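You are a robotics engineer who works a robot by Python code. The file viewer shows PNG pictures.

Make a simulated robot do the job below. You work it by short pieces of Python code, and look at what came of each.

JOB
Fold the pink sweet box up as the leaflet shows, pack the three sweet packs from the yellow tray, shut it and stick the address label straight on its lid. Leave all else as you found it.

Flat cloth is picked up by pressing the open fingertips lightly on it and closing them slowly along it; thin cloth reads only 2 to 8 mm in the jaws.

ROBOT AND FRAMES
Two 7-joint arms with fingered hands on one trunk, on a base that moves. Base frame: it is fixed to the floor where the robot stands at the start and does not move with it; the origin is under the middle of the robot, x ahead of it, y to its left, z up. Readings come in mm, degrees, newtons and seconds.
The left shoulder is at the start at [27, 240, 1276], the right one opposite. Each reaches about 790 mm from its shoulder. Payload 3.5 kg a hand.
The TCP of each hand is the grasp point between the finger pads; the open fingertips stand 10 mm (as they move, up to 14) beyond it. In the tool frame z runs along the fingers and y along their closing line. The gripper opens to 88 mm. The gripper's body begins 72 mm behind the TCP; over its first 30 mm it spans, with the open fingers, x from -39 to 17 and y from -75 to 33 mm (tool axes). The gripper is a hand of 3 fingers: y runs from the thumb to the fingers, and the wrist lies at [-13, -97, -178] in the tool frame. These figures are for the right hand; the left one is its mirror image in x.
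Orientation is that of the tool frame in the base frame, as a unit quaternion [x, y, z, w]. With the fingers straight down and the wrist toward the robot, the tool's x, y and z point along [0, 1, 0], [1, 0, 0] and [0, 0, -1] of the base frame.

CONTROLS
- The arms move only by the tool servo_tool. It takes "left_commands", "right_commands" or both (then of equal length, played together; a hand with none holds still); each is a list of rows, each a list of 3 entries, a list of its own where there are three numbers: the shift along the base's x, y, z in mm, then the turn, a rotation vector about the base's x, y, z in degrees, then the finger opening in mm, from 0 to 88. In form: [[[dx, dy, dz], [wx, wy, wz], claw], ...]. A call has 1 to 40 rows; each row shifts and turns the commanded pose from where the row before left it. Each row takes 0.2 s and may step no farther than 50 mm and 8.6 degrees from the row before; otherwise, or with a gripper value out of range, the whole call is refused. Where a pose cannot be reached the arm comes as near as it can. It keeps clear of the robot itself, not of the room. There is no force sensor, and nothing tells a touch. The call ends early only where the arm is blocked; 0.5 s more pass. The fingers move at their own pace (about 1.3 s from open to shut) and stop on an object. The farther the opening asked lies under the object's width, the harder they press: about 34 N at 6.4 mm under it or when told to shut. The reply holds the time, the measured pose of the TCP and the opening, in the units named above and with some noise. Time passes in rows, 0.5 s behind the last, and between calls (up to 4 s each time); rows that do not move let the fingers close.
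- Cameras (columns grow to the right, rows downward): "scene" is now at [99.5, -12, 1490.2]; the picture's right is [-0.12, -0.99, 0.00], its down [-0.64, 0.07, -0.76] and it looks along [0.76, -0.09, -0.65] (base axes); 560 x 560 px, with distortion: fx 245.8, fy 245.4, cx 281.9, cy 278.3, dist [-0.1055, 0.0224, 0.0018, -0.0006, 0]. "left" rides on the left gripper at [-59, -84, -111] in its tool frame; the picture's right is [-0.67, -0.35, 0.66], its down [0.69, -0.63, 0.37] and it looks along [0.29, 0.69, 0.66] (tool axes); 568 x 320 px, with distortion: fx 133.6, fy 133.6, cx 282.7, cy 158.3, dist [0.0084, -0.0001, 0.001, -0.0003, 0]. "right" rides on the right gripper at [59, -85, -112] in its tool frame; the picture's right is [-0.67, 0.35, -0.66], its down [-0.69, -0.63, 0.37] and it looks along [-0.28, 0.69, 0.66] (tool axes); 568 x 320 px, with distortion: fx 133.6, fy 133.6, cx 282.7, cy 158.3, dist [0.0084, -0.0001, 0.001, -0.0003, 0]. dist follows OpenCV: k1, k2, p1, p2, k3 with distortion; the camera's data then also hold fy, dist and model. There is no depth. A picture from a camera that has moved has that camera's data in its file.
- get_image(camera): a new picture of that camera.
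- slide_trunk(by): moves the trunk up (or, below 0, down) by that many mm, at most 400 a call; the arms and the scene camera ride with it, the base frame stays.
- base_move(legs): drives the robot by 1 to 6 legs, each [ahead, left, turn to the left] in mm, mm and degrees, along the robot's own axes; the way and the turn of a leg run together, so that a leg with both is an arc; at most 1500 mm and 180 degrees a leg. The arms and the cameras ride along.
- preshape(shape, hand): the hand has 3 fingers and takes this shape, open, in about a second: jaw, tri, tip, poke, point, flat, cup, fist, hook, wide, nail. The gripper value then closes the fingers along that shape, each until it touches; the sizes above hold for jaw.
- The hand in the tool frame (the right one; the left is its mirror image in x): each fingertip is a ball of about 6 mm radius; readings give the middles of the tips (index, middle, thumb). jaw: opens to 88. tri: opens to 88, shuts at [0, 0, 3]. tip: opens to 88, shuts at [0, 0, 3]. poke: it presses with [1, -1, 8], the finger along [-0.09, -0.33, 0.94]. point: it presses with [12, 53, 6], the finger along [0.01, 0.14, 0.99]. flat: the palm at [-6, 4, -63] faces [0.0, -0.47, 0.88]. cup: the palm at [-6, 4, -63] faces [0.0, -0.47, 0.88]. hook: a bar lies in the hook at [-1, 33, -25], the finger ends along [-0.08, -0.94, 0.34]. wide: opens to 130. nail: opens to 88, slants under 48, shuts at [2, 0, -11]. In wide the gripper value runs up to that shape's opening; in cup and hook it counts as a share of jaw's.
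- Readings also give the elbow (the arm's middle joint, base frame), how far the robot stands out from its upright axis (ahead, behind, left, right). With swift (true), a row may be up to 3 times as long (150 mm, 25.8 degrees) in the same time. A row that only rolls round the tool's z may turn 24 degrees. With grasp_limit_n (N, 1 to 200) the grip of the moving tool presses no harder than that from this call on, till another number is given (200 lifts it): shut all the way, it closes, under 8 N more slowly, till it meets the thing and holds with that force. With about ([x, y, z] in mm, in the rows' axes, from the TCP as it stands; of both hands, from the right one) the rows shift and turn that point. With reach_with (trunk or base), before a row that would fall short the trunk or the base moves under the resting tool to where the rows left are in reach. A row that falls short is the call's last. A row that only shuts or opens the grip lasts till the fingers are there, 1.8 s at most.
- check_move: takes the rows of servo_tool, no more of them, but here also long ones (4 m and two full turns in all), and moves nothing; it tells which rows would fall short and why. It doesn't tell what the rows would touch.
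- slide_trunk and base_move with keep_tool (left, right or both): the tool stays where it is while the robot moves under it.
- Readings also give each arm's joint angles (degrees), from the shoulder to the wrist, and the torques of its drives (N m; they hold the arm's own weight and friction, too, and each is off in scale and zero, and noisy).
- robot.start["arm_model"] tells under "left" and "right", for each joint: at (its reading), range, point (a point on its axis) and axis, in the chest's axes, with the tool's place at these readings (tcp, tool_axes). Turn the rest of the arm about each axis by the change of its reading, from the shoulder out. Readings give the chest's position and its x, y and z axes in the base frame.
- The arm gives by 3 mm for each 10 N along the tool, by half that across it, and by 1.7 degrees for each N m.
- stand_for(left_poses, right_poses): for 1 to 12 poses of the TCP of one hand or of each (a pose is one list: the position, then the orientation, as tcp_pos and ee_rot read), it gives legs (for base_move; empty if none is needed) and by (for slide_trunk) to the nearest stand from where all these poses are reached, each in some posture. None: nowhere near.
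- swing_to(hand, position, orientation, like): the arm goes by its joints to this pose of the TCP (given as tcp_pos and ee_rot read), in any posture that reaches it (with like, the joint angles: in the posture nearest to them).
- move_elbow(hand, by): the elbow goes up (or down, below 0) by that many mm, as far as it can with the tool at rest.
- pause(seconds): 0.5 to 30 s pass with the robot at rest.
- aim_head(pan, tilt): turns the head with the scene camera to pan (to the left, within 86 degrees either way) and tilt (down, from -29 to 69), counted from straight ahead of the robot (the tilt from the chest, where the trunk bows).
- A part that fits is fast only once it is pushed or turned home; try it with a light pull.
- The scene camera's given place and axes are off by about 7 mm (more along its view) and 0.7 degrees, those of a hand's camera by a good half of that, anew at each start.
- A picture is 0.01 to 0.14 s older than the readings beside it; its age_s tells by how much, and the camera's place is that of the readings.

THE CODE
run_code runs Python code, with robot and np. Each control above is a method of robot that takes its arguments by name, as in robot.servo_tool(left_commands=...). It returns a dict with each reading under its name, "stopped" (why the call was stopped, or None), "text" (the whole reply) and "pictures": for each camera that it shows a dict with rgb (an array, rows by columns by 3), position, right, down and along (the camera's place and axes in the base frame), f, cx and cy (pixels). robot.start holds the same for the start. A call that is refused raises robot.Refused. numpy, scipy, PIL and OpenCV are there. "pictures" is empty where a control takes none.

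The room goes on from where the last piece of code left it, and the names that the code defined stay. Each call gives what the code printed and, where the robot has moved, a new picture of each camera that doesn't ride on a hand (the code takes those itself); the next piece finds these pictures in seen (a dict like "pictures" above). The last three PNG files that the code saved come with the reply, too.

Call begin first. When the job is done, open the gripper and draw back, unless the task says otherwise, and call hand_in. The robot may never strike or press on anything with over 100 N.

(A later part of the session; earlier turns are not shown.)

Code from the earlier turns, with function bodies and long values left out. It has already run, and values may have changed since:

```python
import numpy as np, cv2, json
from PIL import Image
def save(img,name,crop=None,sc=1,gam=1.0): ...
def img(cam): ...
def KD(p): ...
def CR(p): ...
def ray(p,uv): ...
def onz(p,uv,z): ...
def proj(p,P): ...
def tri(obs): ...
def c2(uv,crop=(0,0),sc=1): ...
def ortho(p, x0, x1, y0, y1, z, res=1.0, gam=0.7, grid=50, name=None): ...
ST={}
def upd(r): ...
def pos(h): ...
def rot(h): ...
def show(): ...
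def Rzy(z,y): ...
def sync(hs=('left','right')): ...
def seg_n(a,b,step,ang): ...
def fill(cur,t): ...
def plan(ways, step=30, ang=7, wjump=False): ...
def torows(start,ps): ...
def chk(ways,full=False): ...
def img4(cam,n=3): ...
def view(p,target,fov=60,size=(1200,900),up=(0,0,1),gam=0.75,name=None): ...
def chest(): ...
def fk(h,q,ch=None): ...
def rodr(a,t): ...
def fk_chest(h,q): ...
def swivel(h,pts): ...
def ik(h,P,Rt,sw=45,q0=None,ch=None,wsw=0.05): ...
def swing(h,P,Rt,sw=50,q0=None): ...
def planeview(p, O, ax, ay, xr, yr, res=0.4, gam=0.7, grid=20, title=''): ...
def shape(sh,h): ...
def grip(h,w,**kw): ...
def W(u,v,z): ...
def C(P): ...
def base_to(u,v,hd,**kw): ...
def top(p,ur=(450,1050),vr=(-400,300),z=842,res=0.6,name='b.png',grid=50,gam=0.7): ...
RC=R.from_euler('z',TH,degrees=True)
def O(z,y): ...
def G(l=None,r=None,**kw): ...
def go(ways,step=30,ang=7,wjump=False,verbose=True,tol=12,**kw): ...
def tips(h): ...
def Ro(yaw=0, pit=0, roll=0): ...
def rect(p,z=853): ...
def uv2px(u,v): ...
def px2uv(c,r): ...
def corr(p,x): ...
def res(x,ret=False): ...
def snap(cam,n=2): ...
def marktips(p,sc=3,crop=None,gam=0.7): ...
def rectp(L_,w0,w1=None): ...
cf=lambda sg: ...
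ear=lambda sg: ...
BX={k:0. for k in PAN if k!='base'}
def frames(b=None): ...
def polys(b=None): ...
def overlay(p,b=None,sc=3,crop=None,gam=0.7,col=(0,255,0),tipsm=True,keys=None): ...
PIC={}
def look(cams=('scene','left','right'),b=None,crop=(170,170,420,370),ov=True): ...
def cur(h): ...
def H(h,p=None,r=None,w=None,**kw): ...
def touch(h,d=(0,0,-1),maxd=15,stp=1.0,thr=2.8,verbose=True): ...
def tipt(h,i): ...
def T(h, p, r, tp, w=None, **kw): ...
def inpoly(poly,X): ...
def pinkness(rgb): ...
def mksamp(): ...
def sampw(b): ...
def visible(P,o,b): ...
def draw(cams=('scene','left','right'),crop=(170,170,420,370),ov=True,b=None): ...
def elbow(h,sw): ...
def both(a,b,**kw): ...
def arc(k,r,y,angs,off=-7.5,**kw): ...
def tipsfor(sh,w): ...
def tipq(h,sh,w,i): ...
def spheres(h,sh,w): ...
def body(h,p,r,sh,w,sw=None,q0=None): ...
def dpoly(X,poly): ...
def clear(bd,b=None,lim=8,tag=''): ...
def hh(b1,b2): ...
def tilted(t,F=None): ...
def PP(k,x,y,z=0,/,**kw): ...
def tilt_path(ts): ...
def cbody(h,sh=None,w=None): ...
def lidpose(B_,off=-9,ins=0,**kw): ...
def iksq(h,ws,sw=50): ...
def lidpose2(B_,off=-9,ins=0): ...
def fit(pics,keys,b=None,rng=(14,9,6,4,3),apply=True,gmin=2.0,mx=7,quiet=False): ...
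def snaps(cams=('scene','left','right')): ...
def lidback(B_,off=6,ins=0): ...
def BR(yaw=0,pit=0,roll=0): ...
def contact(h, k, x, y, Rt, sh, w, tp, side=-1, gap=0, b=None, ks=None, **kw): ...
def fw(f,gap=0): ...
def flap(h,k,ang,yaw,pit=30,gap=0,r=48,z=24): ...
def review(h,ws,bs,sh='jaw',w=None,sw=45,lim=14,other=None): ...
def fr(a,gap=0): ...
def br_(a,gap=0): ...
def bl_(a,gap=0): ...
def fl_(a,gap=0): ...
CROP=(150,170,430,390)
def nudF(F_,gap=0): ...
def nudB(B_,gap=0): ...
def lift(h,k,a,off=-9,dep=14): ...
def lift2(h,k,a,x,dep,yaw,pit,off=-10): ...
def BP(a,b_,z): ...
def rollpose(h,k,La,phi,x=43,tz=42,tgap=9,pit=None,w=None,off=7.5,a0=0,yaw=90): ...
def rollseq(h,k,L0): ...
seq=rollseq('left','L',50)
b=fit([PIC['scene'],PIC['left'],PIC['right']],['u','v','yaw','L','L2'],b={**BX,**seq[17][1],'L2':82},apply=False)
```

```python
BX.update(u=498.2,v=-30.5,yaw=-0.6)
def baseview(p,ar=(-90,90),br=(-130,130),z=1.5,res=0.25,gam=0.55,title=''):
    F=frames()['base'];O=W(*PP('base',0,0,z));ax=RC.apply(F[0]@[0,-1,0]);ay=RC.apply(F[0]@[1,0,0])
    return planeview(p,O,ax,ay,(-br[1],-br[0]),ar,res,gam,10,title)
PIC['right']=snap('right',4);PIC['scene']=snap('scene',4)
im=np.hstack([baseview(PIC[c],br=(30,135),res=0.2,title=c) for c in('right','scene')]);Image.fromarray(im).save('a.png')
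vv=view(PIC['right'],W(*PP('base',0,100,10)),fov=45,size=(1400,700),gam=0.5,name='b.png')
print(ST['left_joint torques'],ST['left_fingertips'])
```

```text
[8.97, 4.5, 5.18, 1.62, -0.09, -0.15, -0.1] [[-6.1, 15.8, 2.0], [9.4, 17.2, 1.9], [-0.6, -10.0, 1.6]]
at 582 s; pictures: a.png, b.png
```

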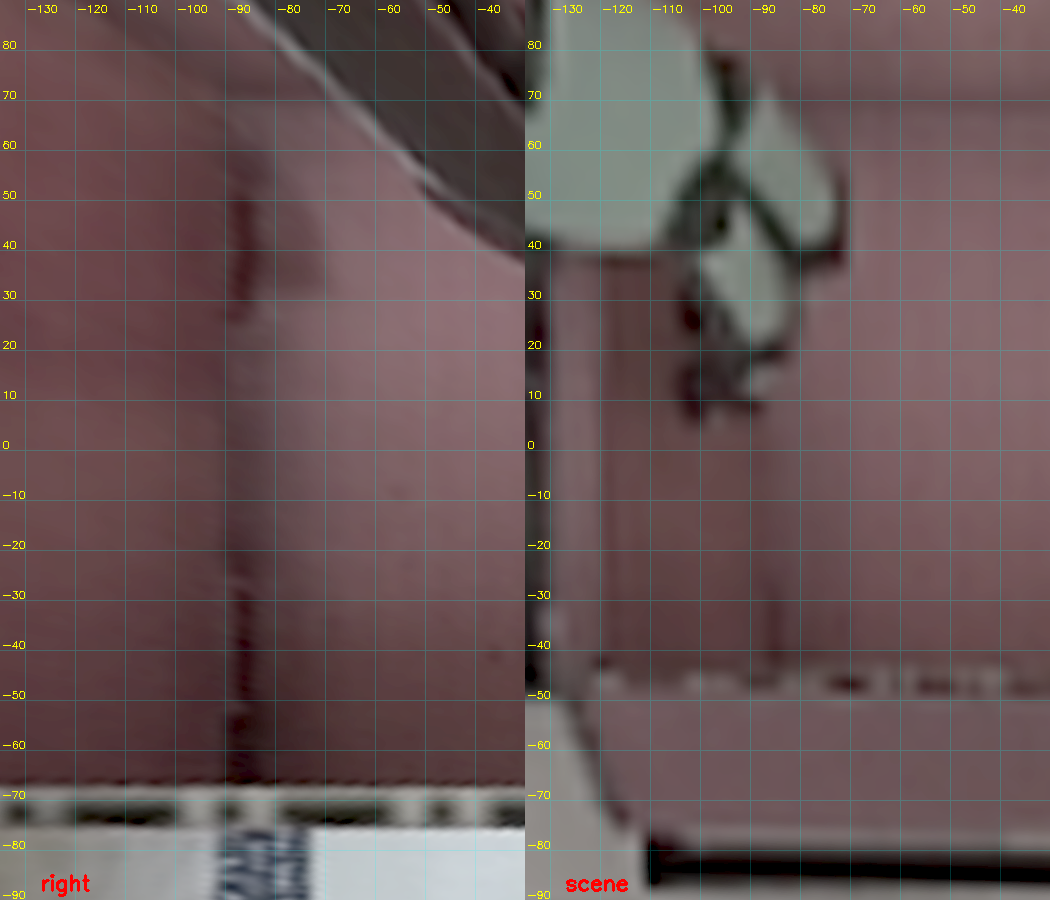

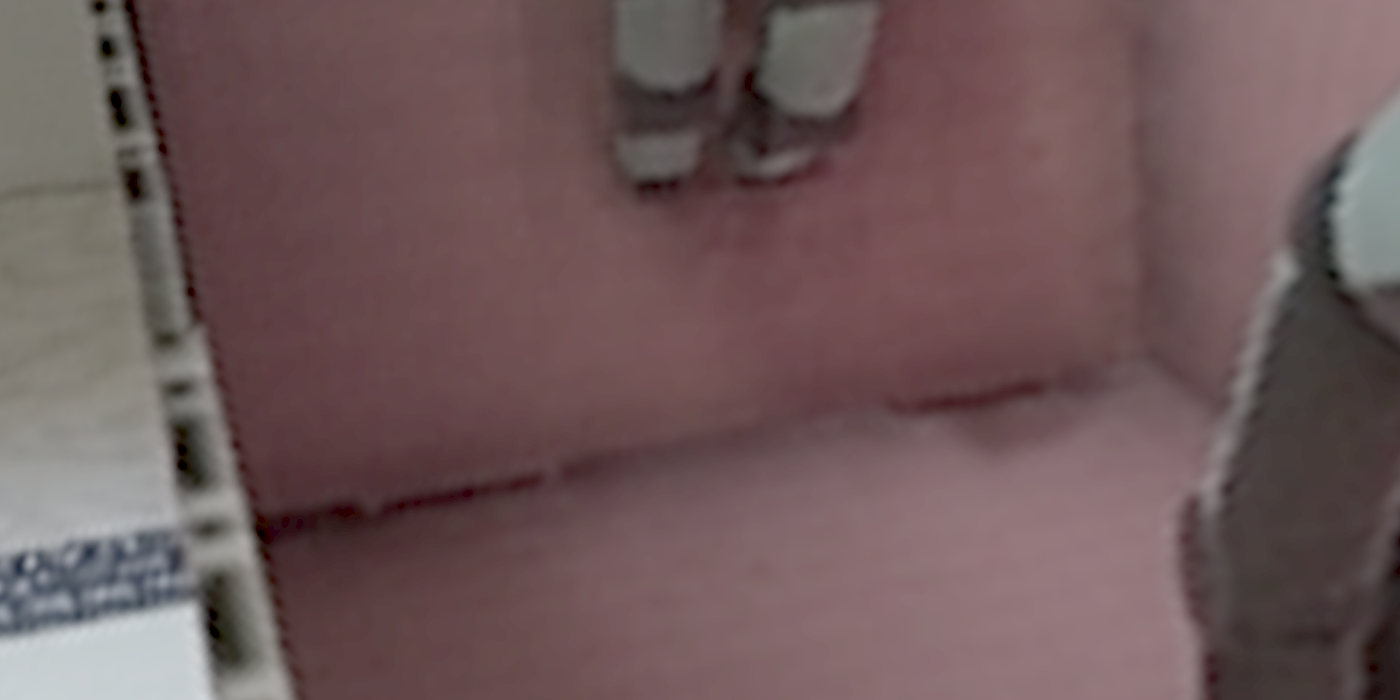

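```python
p0=cur('left');print(p0)
for pit in (6,10,14):
    go(H('left',p0+[0,-1,-1],BR(-90,pit),0),verbose=False,grasp_limit_n=200)
    print(pit,tips('left').round(1).tolist(),ST['left_width'],C(pos('left'))-cur('left'))
PIC['right']=snap('right',3);PIC['scene']=snap('scene',3)
im=np.hstack([baseview(PIC[c],br=(30,135),res=0.2,title=c) for c in('right','scene')]);Image.fromarray(im).save('a.png')
view(PIC['right'],W(*PP('base',0,100,40)),fov=60,size=(1200,900),name='c.png');
```

```text
[497.2  84.1 894.6]
6 [[492.3, 66.9, 896.8], [505.5, 65.2, 897.1], [496.4, 91.1, 894.5]] 19.1 [-0.9 -0.4  3.5]
10 [[491.1, 67.0, 897.2], [506.9, 66.4, 898.0], [496.7, 91.2, 893.7]] 18.3 [-0.5 -0.2  3.3]
14 [[491.8, 72.8, 898.7], [507.4, 72.6, 899.7], [496.4, 92.3, 895.4]] 17.8 [0.  2.4 3.9]
at 585 s; pictures: scene, a.png, c.png
```

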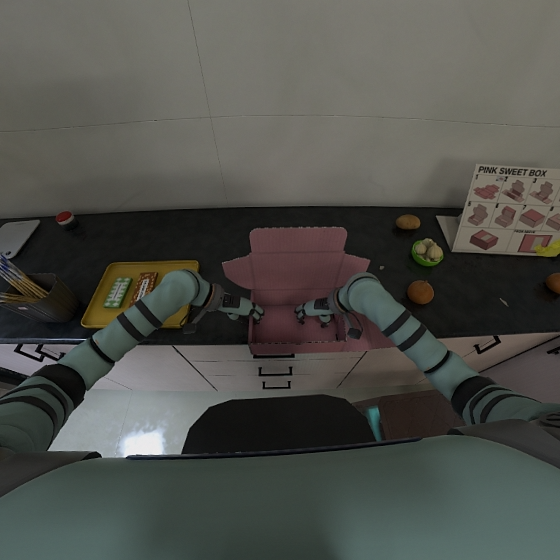

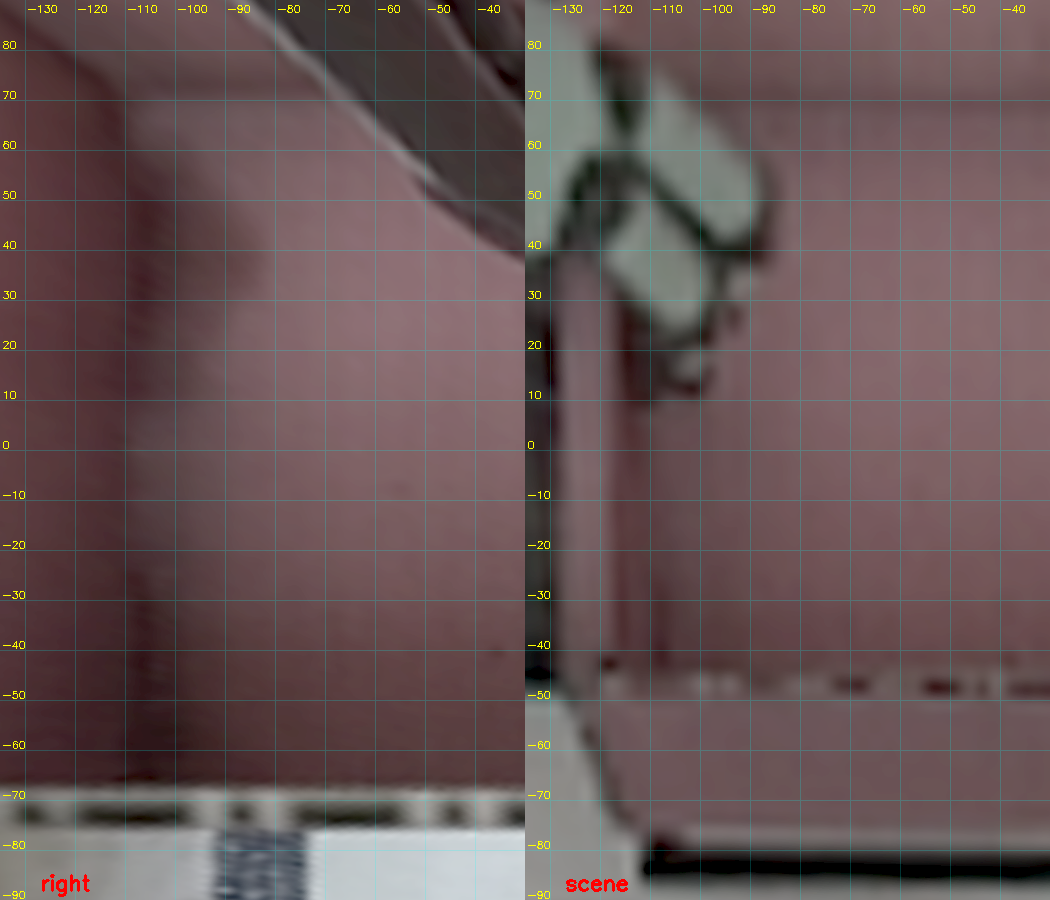

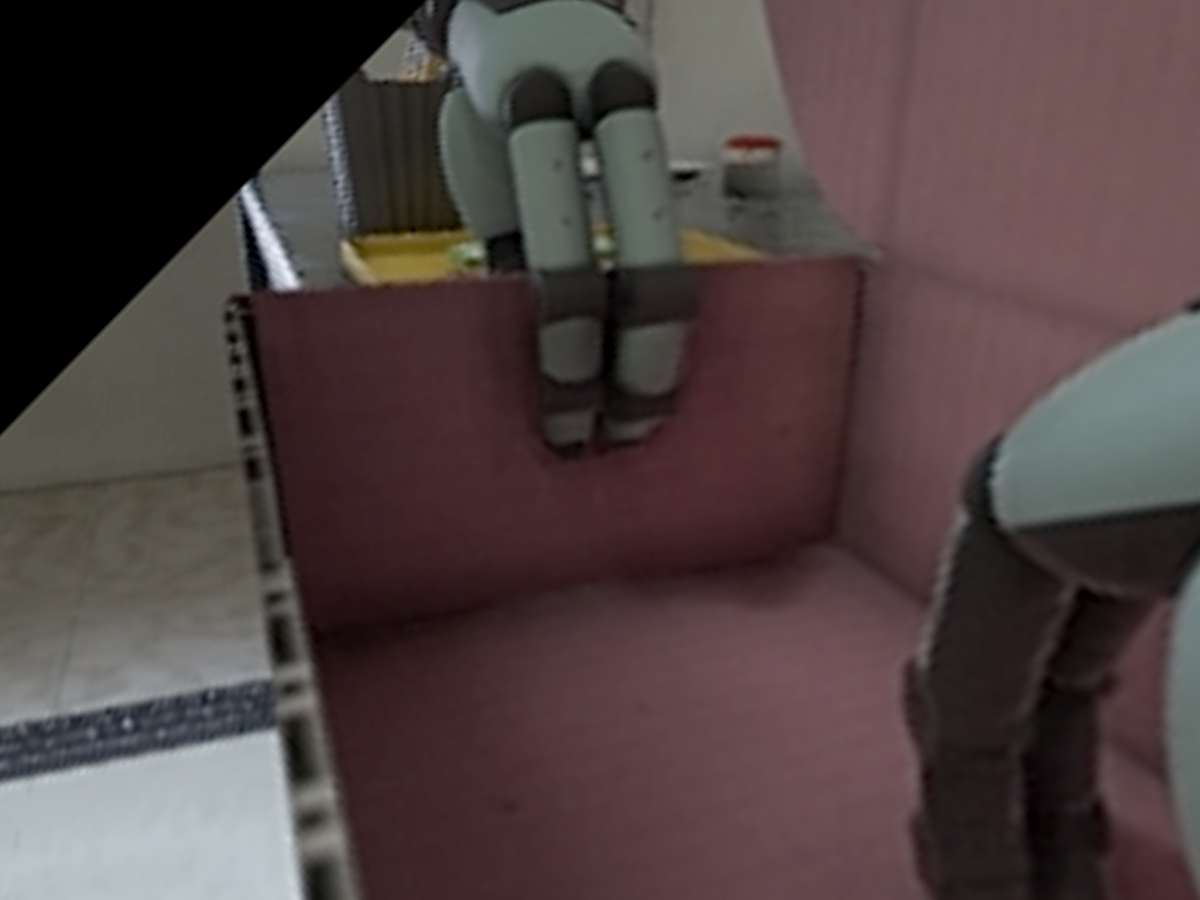

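```python
print(tips('left').round(1).tolist())
p1=cur('left')+[0,1,0]
for pit in (8,2,-4,-9):
    go(H('left',p1+[0,0,-0.5],BR(-90,pit),0),verbose=False)
    print(pit,tips('left').round(1).tolist(),ST['left_width'],C(pos('left'))-cur('left'))
PIC['right']=snap('right',3);PIC['scene']=snap('scene',3)
im=np.hstack([baseview(PIC[c],br=(30,135),res=0.2,title=c) for c in('right','scene')]+[baseview(PIC['right'],br=(-135,-70),res=0.2)]);Image.fromarray(im).save('a.png')
view(PIC['right'],W(*PP('base',0,100,40)),fov=60,size=(1200,900),name='c.png');
```

```text
[[491.8, 72.8, 898.7], [507.4, 72.6, 899.7], [496.4, 92.3, 895.4]]
8 [[493.1, 75.8, 896.9], [504.7, 75.0, 898.4], [496.1, 91.9, 895.8]] 12.9 [-0.   1.7  4.1]
2 [[492.7, 75.7, 896.4], [505.4, 75.1, 896.5], [496.1, 91.5, 896.6]] 12.5 [0.1 1.2 4.2]
-4 [[492.0, 74.9, 894.7], [504.9, 75.3, 895.3], [495.3, 91.2, 896.6]] 12.1 [-0.6  0.2  3.4]
-9 [[491.3, 75.7, 893.9], [506.7, 74.6, 894.9], [495.7, 90.8, 897.3]] 11.4 [-0.2 -0.2  3.5]
at 587 s; pictures: scene, a.png, c.png
```

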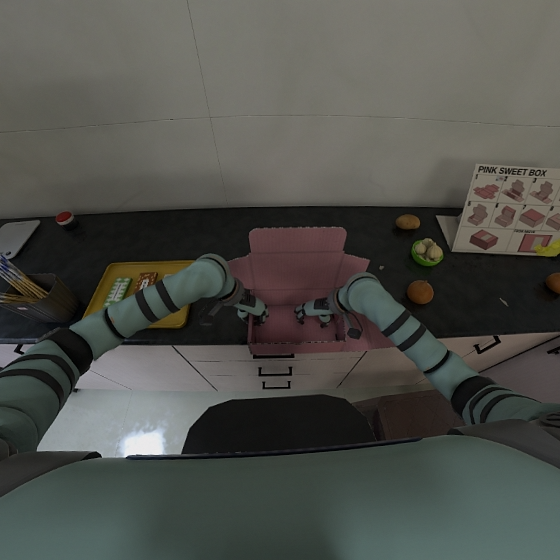

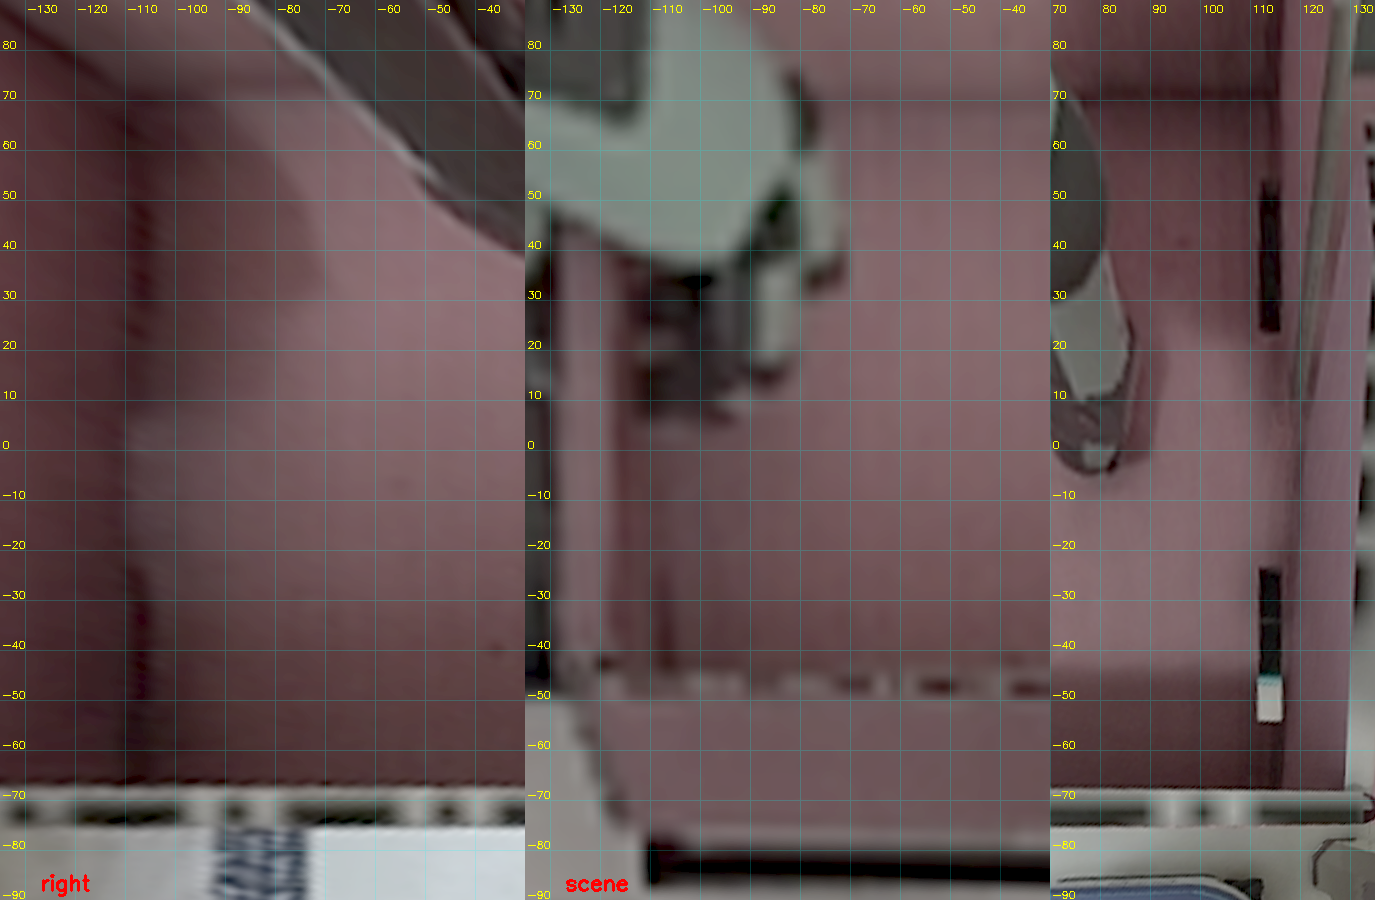

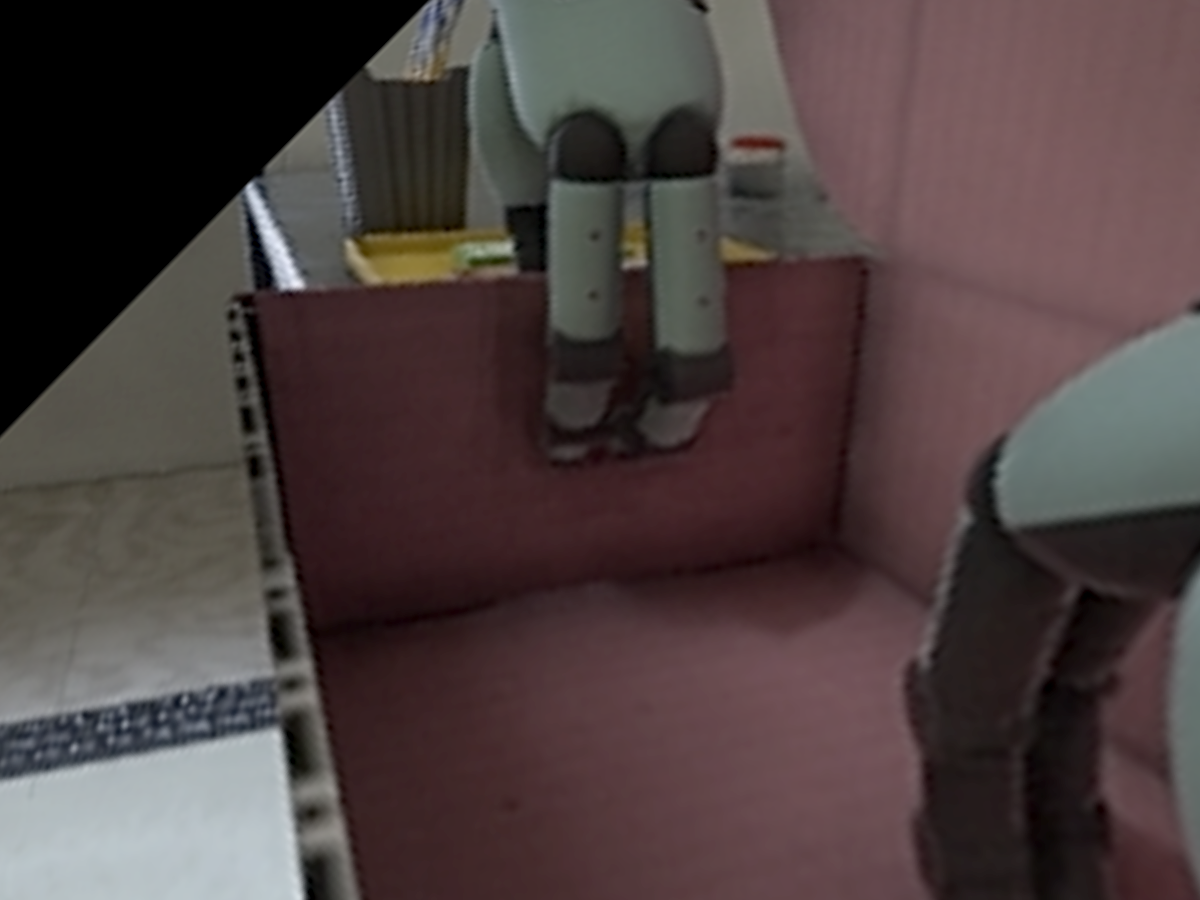

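```python
grip('left',24)
print(tips('left').round(1).tolist(),ST['left_width'])
go(H('left',cur('left')+[0,0,8],BR(-90,0),44),step=5)
print(tips('left').round(1).tolist(),ST['left_width'])
PIC['right']=snap('right',3);PIC['scene']=snap('scene',3)
im=np.hstack([baseview(PIC[c],br=(30,135),res=0.2,title=c) for c in('right','scene')]+[baseview(PIC['right'],br=(-135,-70),res=0.2)]);Image.fromarray(im).save('a.png')
view(PIC['right'],W(*PP('base',0,100,40)),fov=60,size=(1200,900),name='c.png');
```

```text
[[491.6, 66.0, 888.0], [507.6, 65.5, 890.1], [497.3, 102.4, 895.7]] 24.7
left at [496.5  83.7 903.2] err [-0.7 -0.4  2.1] rot err 0.2 w 41.5 sw 59 q [35, 36, -49, 101, 93, -76, -19]
[[489.9, 56.3, 899.9], [505.5, 55.1, 901.1], [496.8, 111.3, 901.1]] 41.5
at 589 s; pictures: scene, a.png, c.png
```

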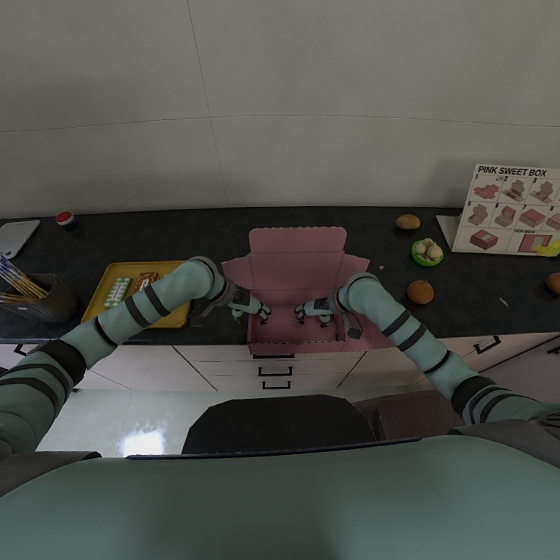

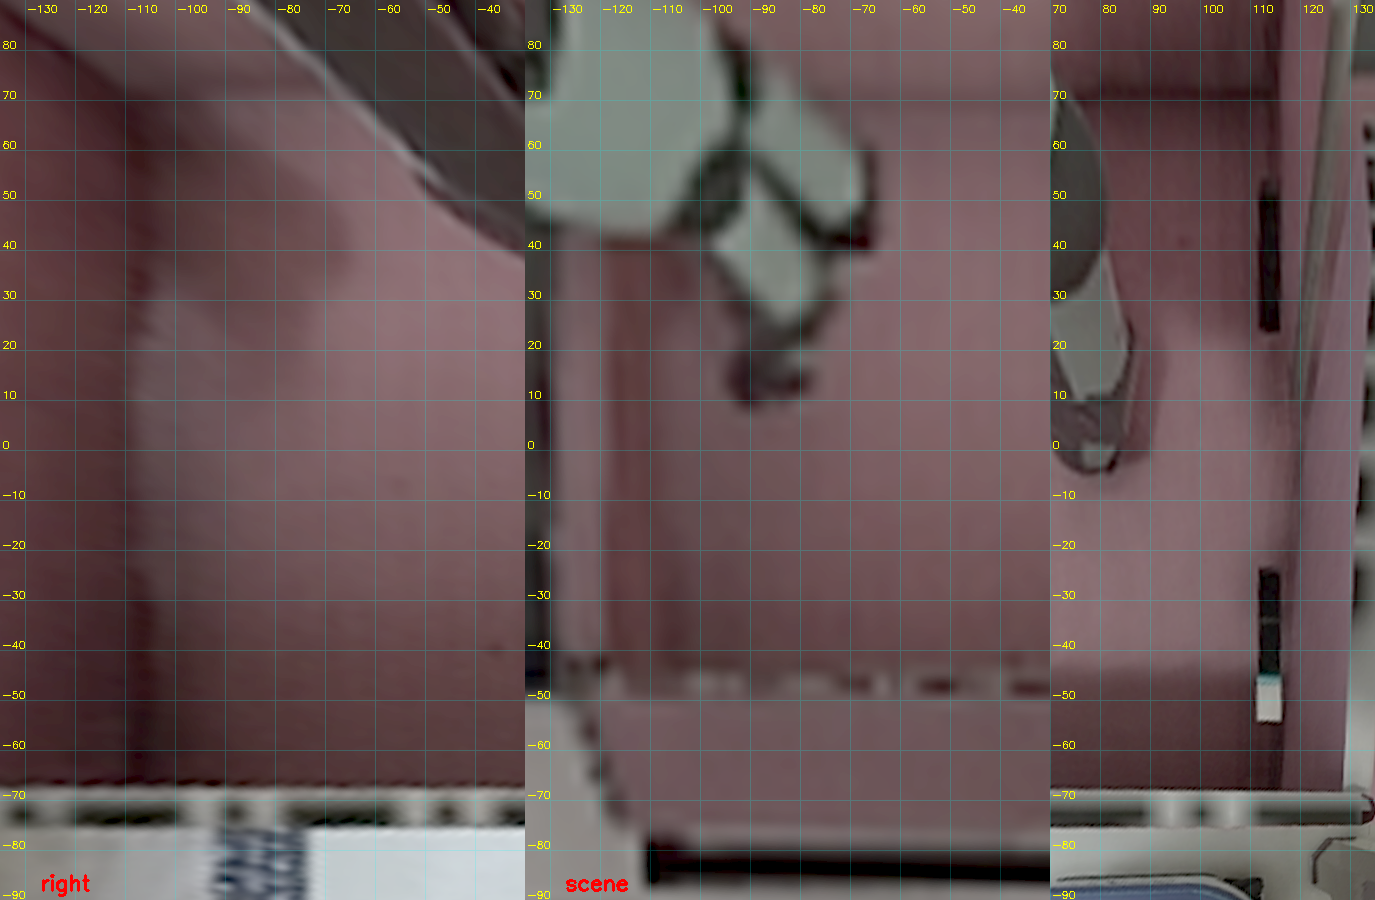

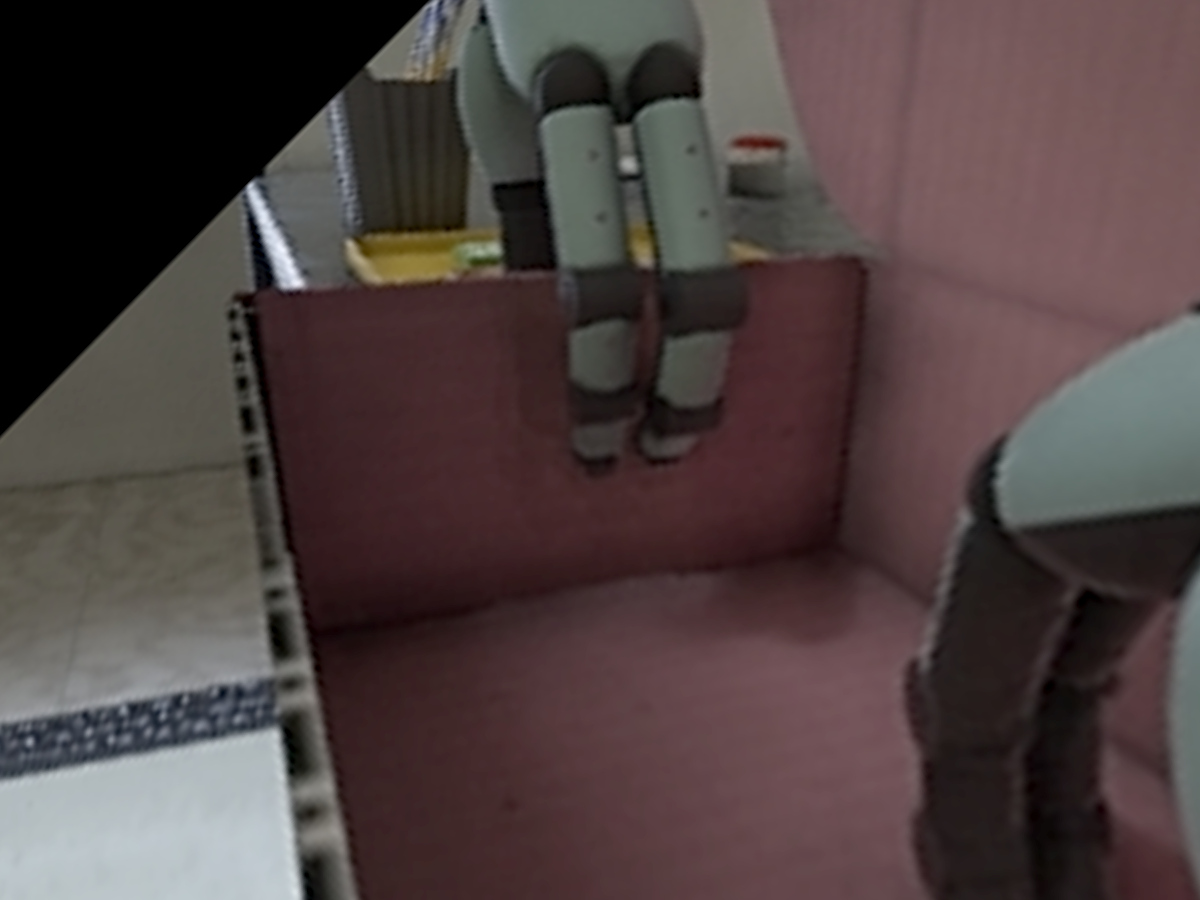

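```python
BX.update(L=90,L1=90,L2=90)
go(H('left',cur('left')+[0,0,55]),step=15)
snaps();b=fit([PIC['scene'],PIC['left'],PIC['right']],['u','v','yaw','F','B'],apply=True);draw(crop=CROP)
Rt=BR(-90,0);go(T('left',BP(0,111.5,79.7+1.5+6+8),Rt,tipq('left','jaw',12,(0,1)),12))
print(tips('left'))
touch('left',maxd=18,stp=1.5,thr=5.5)
PIC['right']=snap('right',3)
view(PIC['right'],W(*PP('base',0,100,40)),fov=60,size=(1200,900),name='c.png');
```

```text
left at [496.3  82.6 957.8] err [-0.8 -1.5  1.7] rot err 0.2 w 43.3 sw 62 q [40, 40, -48, 108, 98, -79, -11]
fit {'u': 498.0, 'v': -31.1, 'yaw': -0.8, 'F': 91.7, 'B': 89.3} med res 0.81 n 889
left at [496.7  89.8 953.6] err [-1.  -2.6  2.1] rot err 0.5 w 20.9 sw 62 q [39, 41, -48, 108, 99, -79, -13]
[[491.7  75.1 950.7]
 [505.4  75.1 950.6]
 [497.3 107.  950.7]]
left touch [(1.9, 948.4, 10.6), (2.1, 947.1, 10.2), (3.5, 947.0, 10.5), (2.4, 944.4, 10.5), (3.0, 943.5, 11.2), (3.4, 942.4, 10.5), (3.9, 941.4, 10.4), (2.5, 938.5, 10.6), (2.8, 937.3, 10.7), (3.9, 936.9, 8.3), (6.0, 937.5, 7.6)] 
 tips [[492.0, 79.4, 937.5], [505.9, 80.8, 939.7], [498.1, 103.5, 939.3]] cmd [497.7  92.4 935. ]
at 597 s; pictures: scene, a.png, b.png, c.png
```

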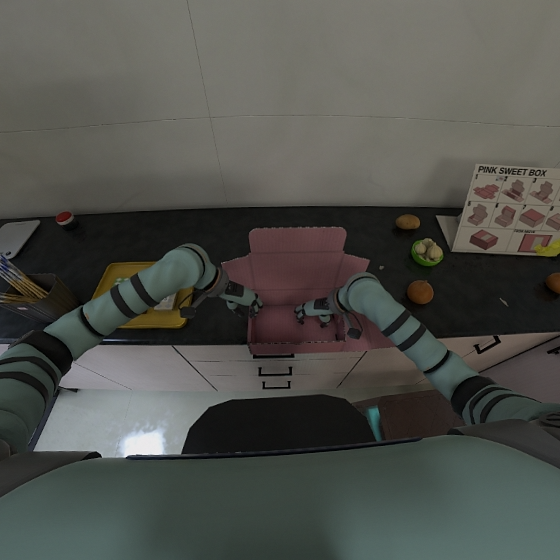

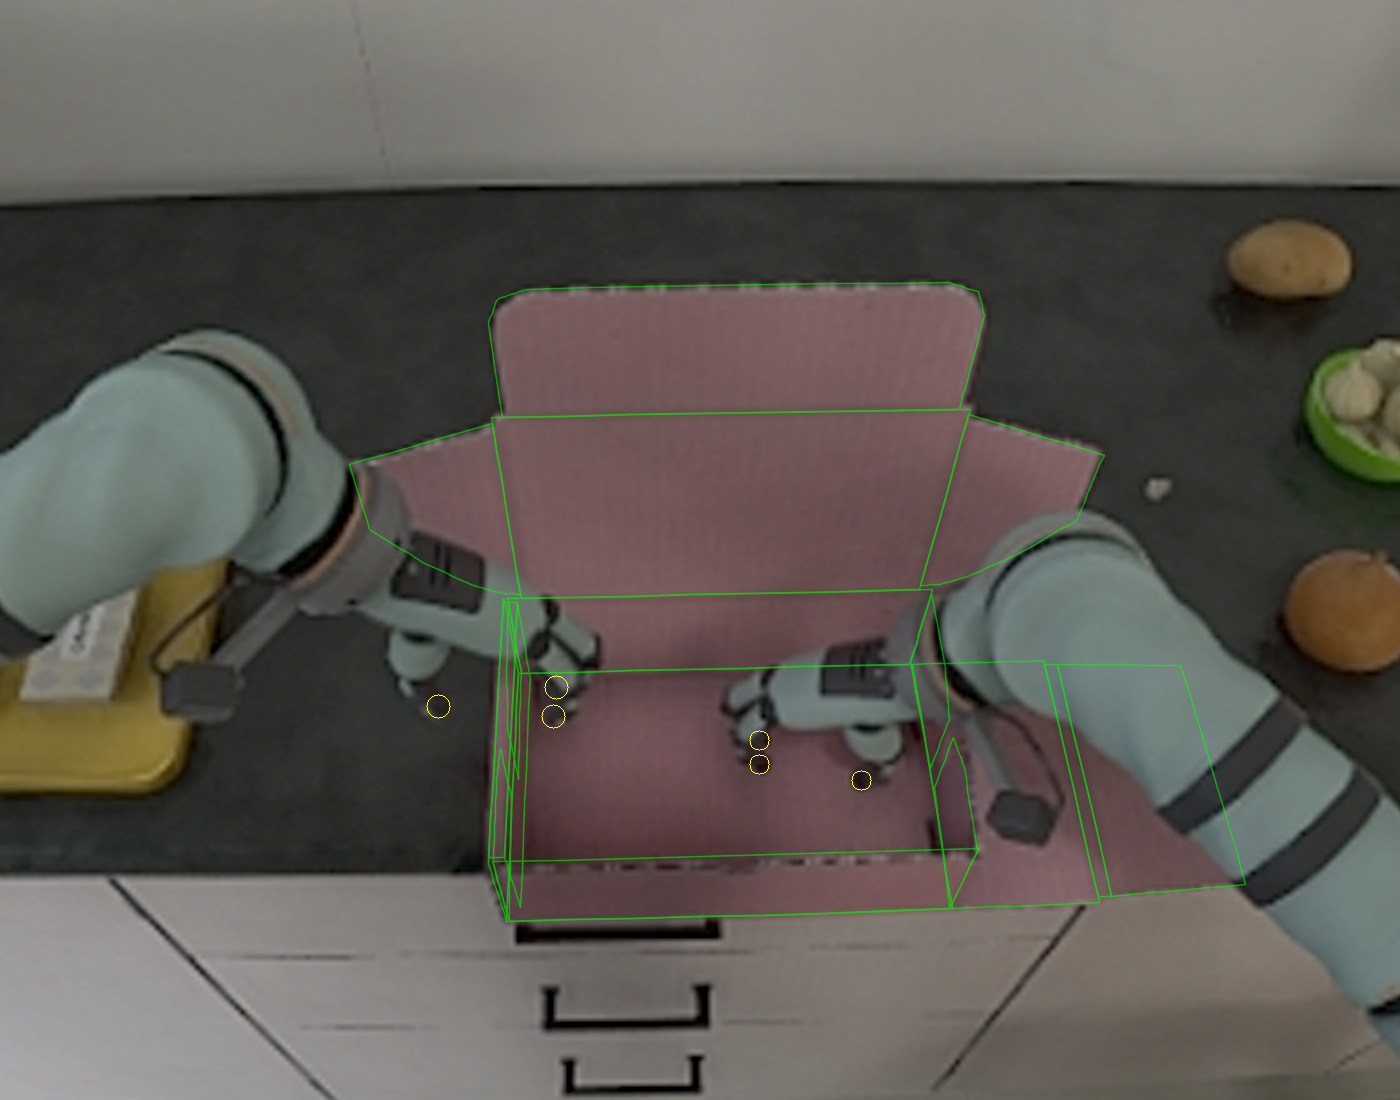

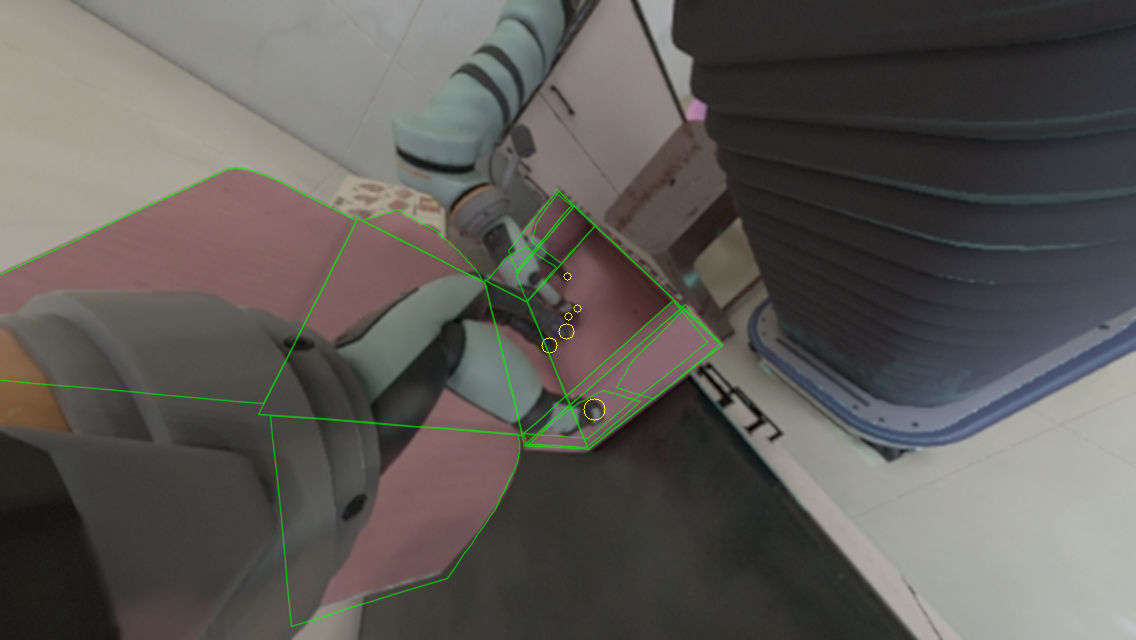

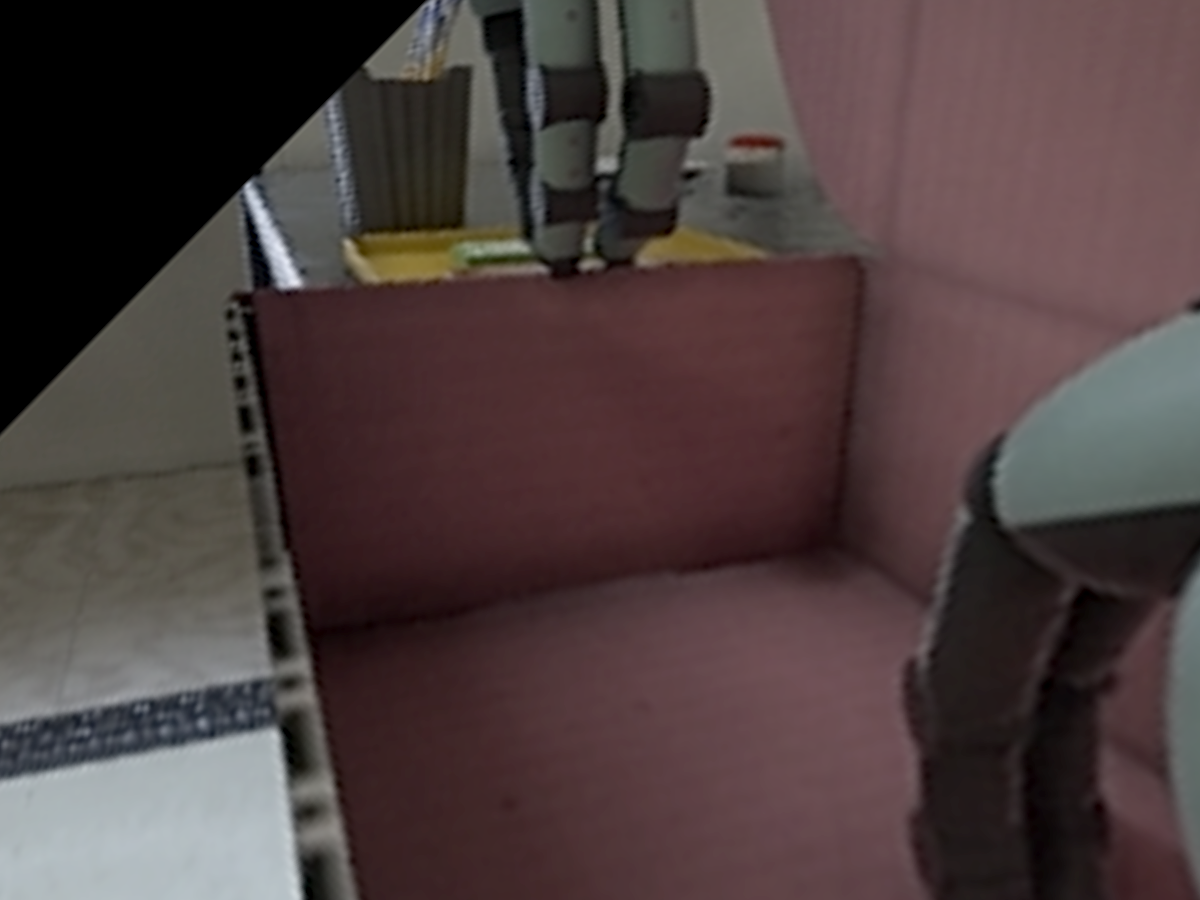

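```python
go(H('left',cur('left')+[0,0,25]),step=10)
go(H('right',cur('right')+[0,0,20]),step=6)
go(H('right',cur('right')+[0,-10,95]),step=20)
snaps();b=fit([PIC['scene'],PIC['left'],PIC['right']],['u','v','yaw','F','B','FR','BR'],apply=True);draw(crop=CROP)
hl=[H('left',BP(7,45,110),BR(-72,0),50),H('left',BP(7,45,16),BR(-72,0),50)]
review('left',hl,[{},{}],sw=50,other=cbody('right'))
rr=[H('right',(440,-230,975),BR(55,0)),H('right',(350,-290,905),BR(35,10))]
review('right',rr,[{},{}],sw=40)
```

```text
left at [497.2  91.3 963.3] err [-0.5 -1.1  3.3] rot err 0.5 w 13.2 sw 62 q [40, 41, -47, 109, 100, -80, -12]
right at [504.8 -79.9 875.4] err [ 0.4 -0.5 -0.6] rot err 0.2 w 48.8 sw 40 q [16, 29, -30, 106, 75, -82, -9]
right at [504.7 -90.7 970.6] err [ 0.3 -1.4 -0.4] rot err 0.2 w 48.8 sw 47 q [23, 37, -28, 118, 87, -92, 7]
fit {'u': 497.7, 'v': -31.0, 'yaw': -0.8, 'F': 91.2, 'B': 88.3, 'FR': 85.4, 'BR': 88.8} med res 0.81 n 1095
{} e0 q[39, 27, -48, 108, 77, -83, 16] mid-mid 7 tray500_285:194 | 
{} e0 q[34, 25, -54, 96, 68, -68, 3] palm-idxtip 42 tray500_285:152 | midtip-base:7 idxtip-base:7 thumbtip-base:8 midtip-table:11 idxtip-table:11 thumbtip-table:12
{} e0 q[-6, 35, 4, 132, 93, -105, 6]  onion:188 | 
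{} e0 q[-36, 12, 21, 133, 85, -83, -28]  onion:185 |
at 600 s; pictures: scene, a.png, b.png, c.png
```

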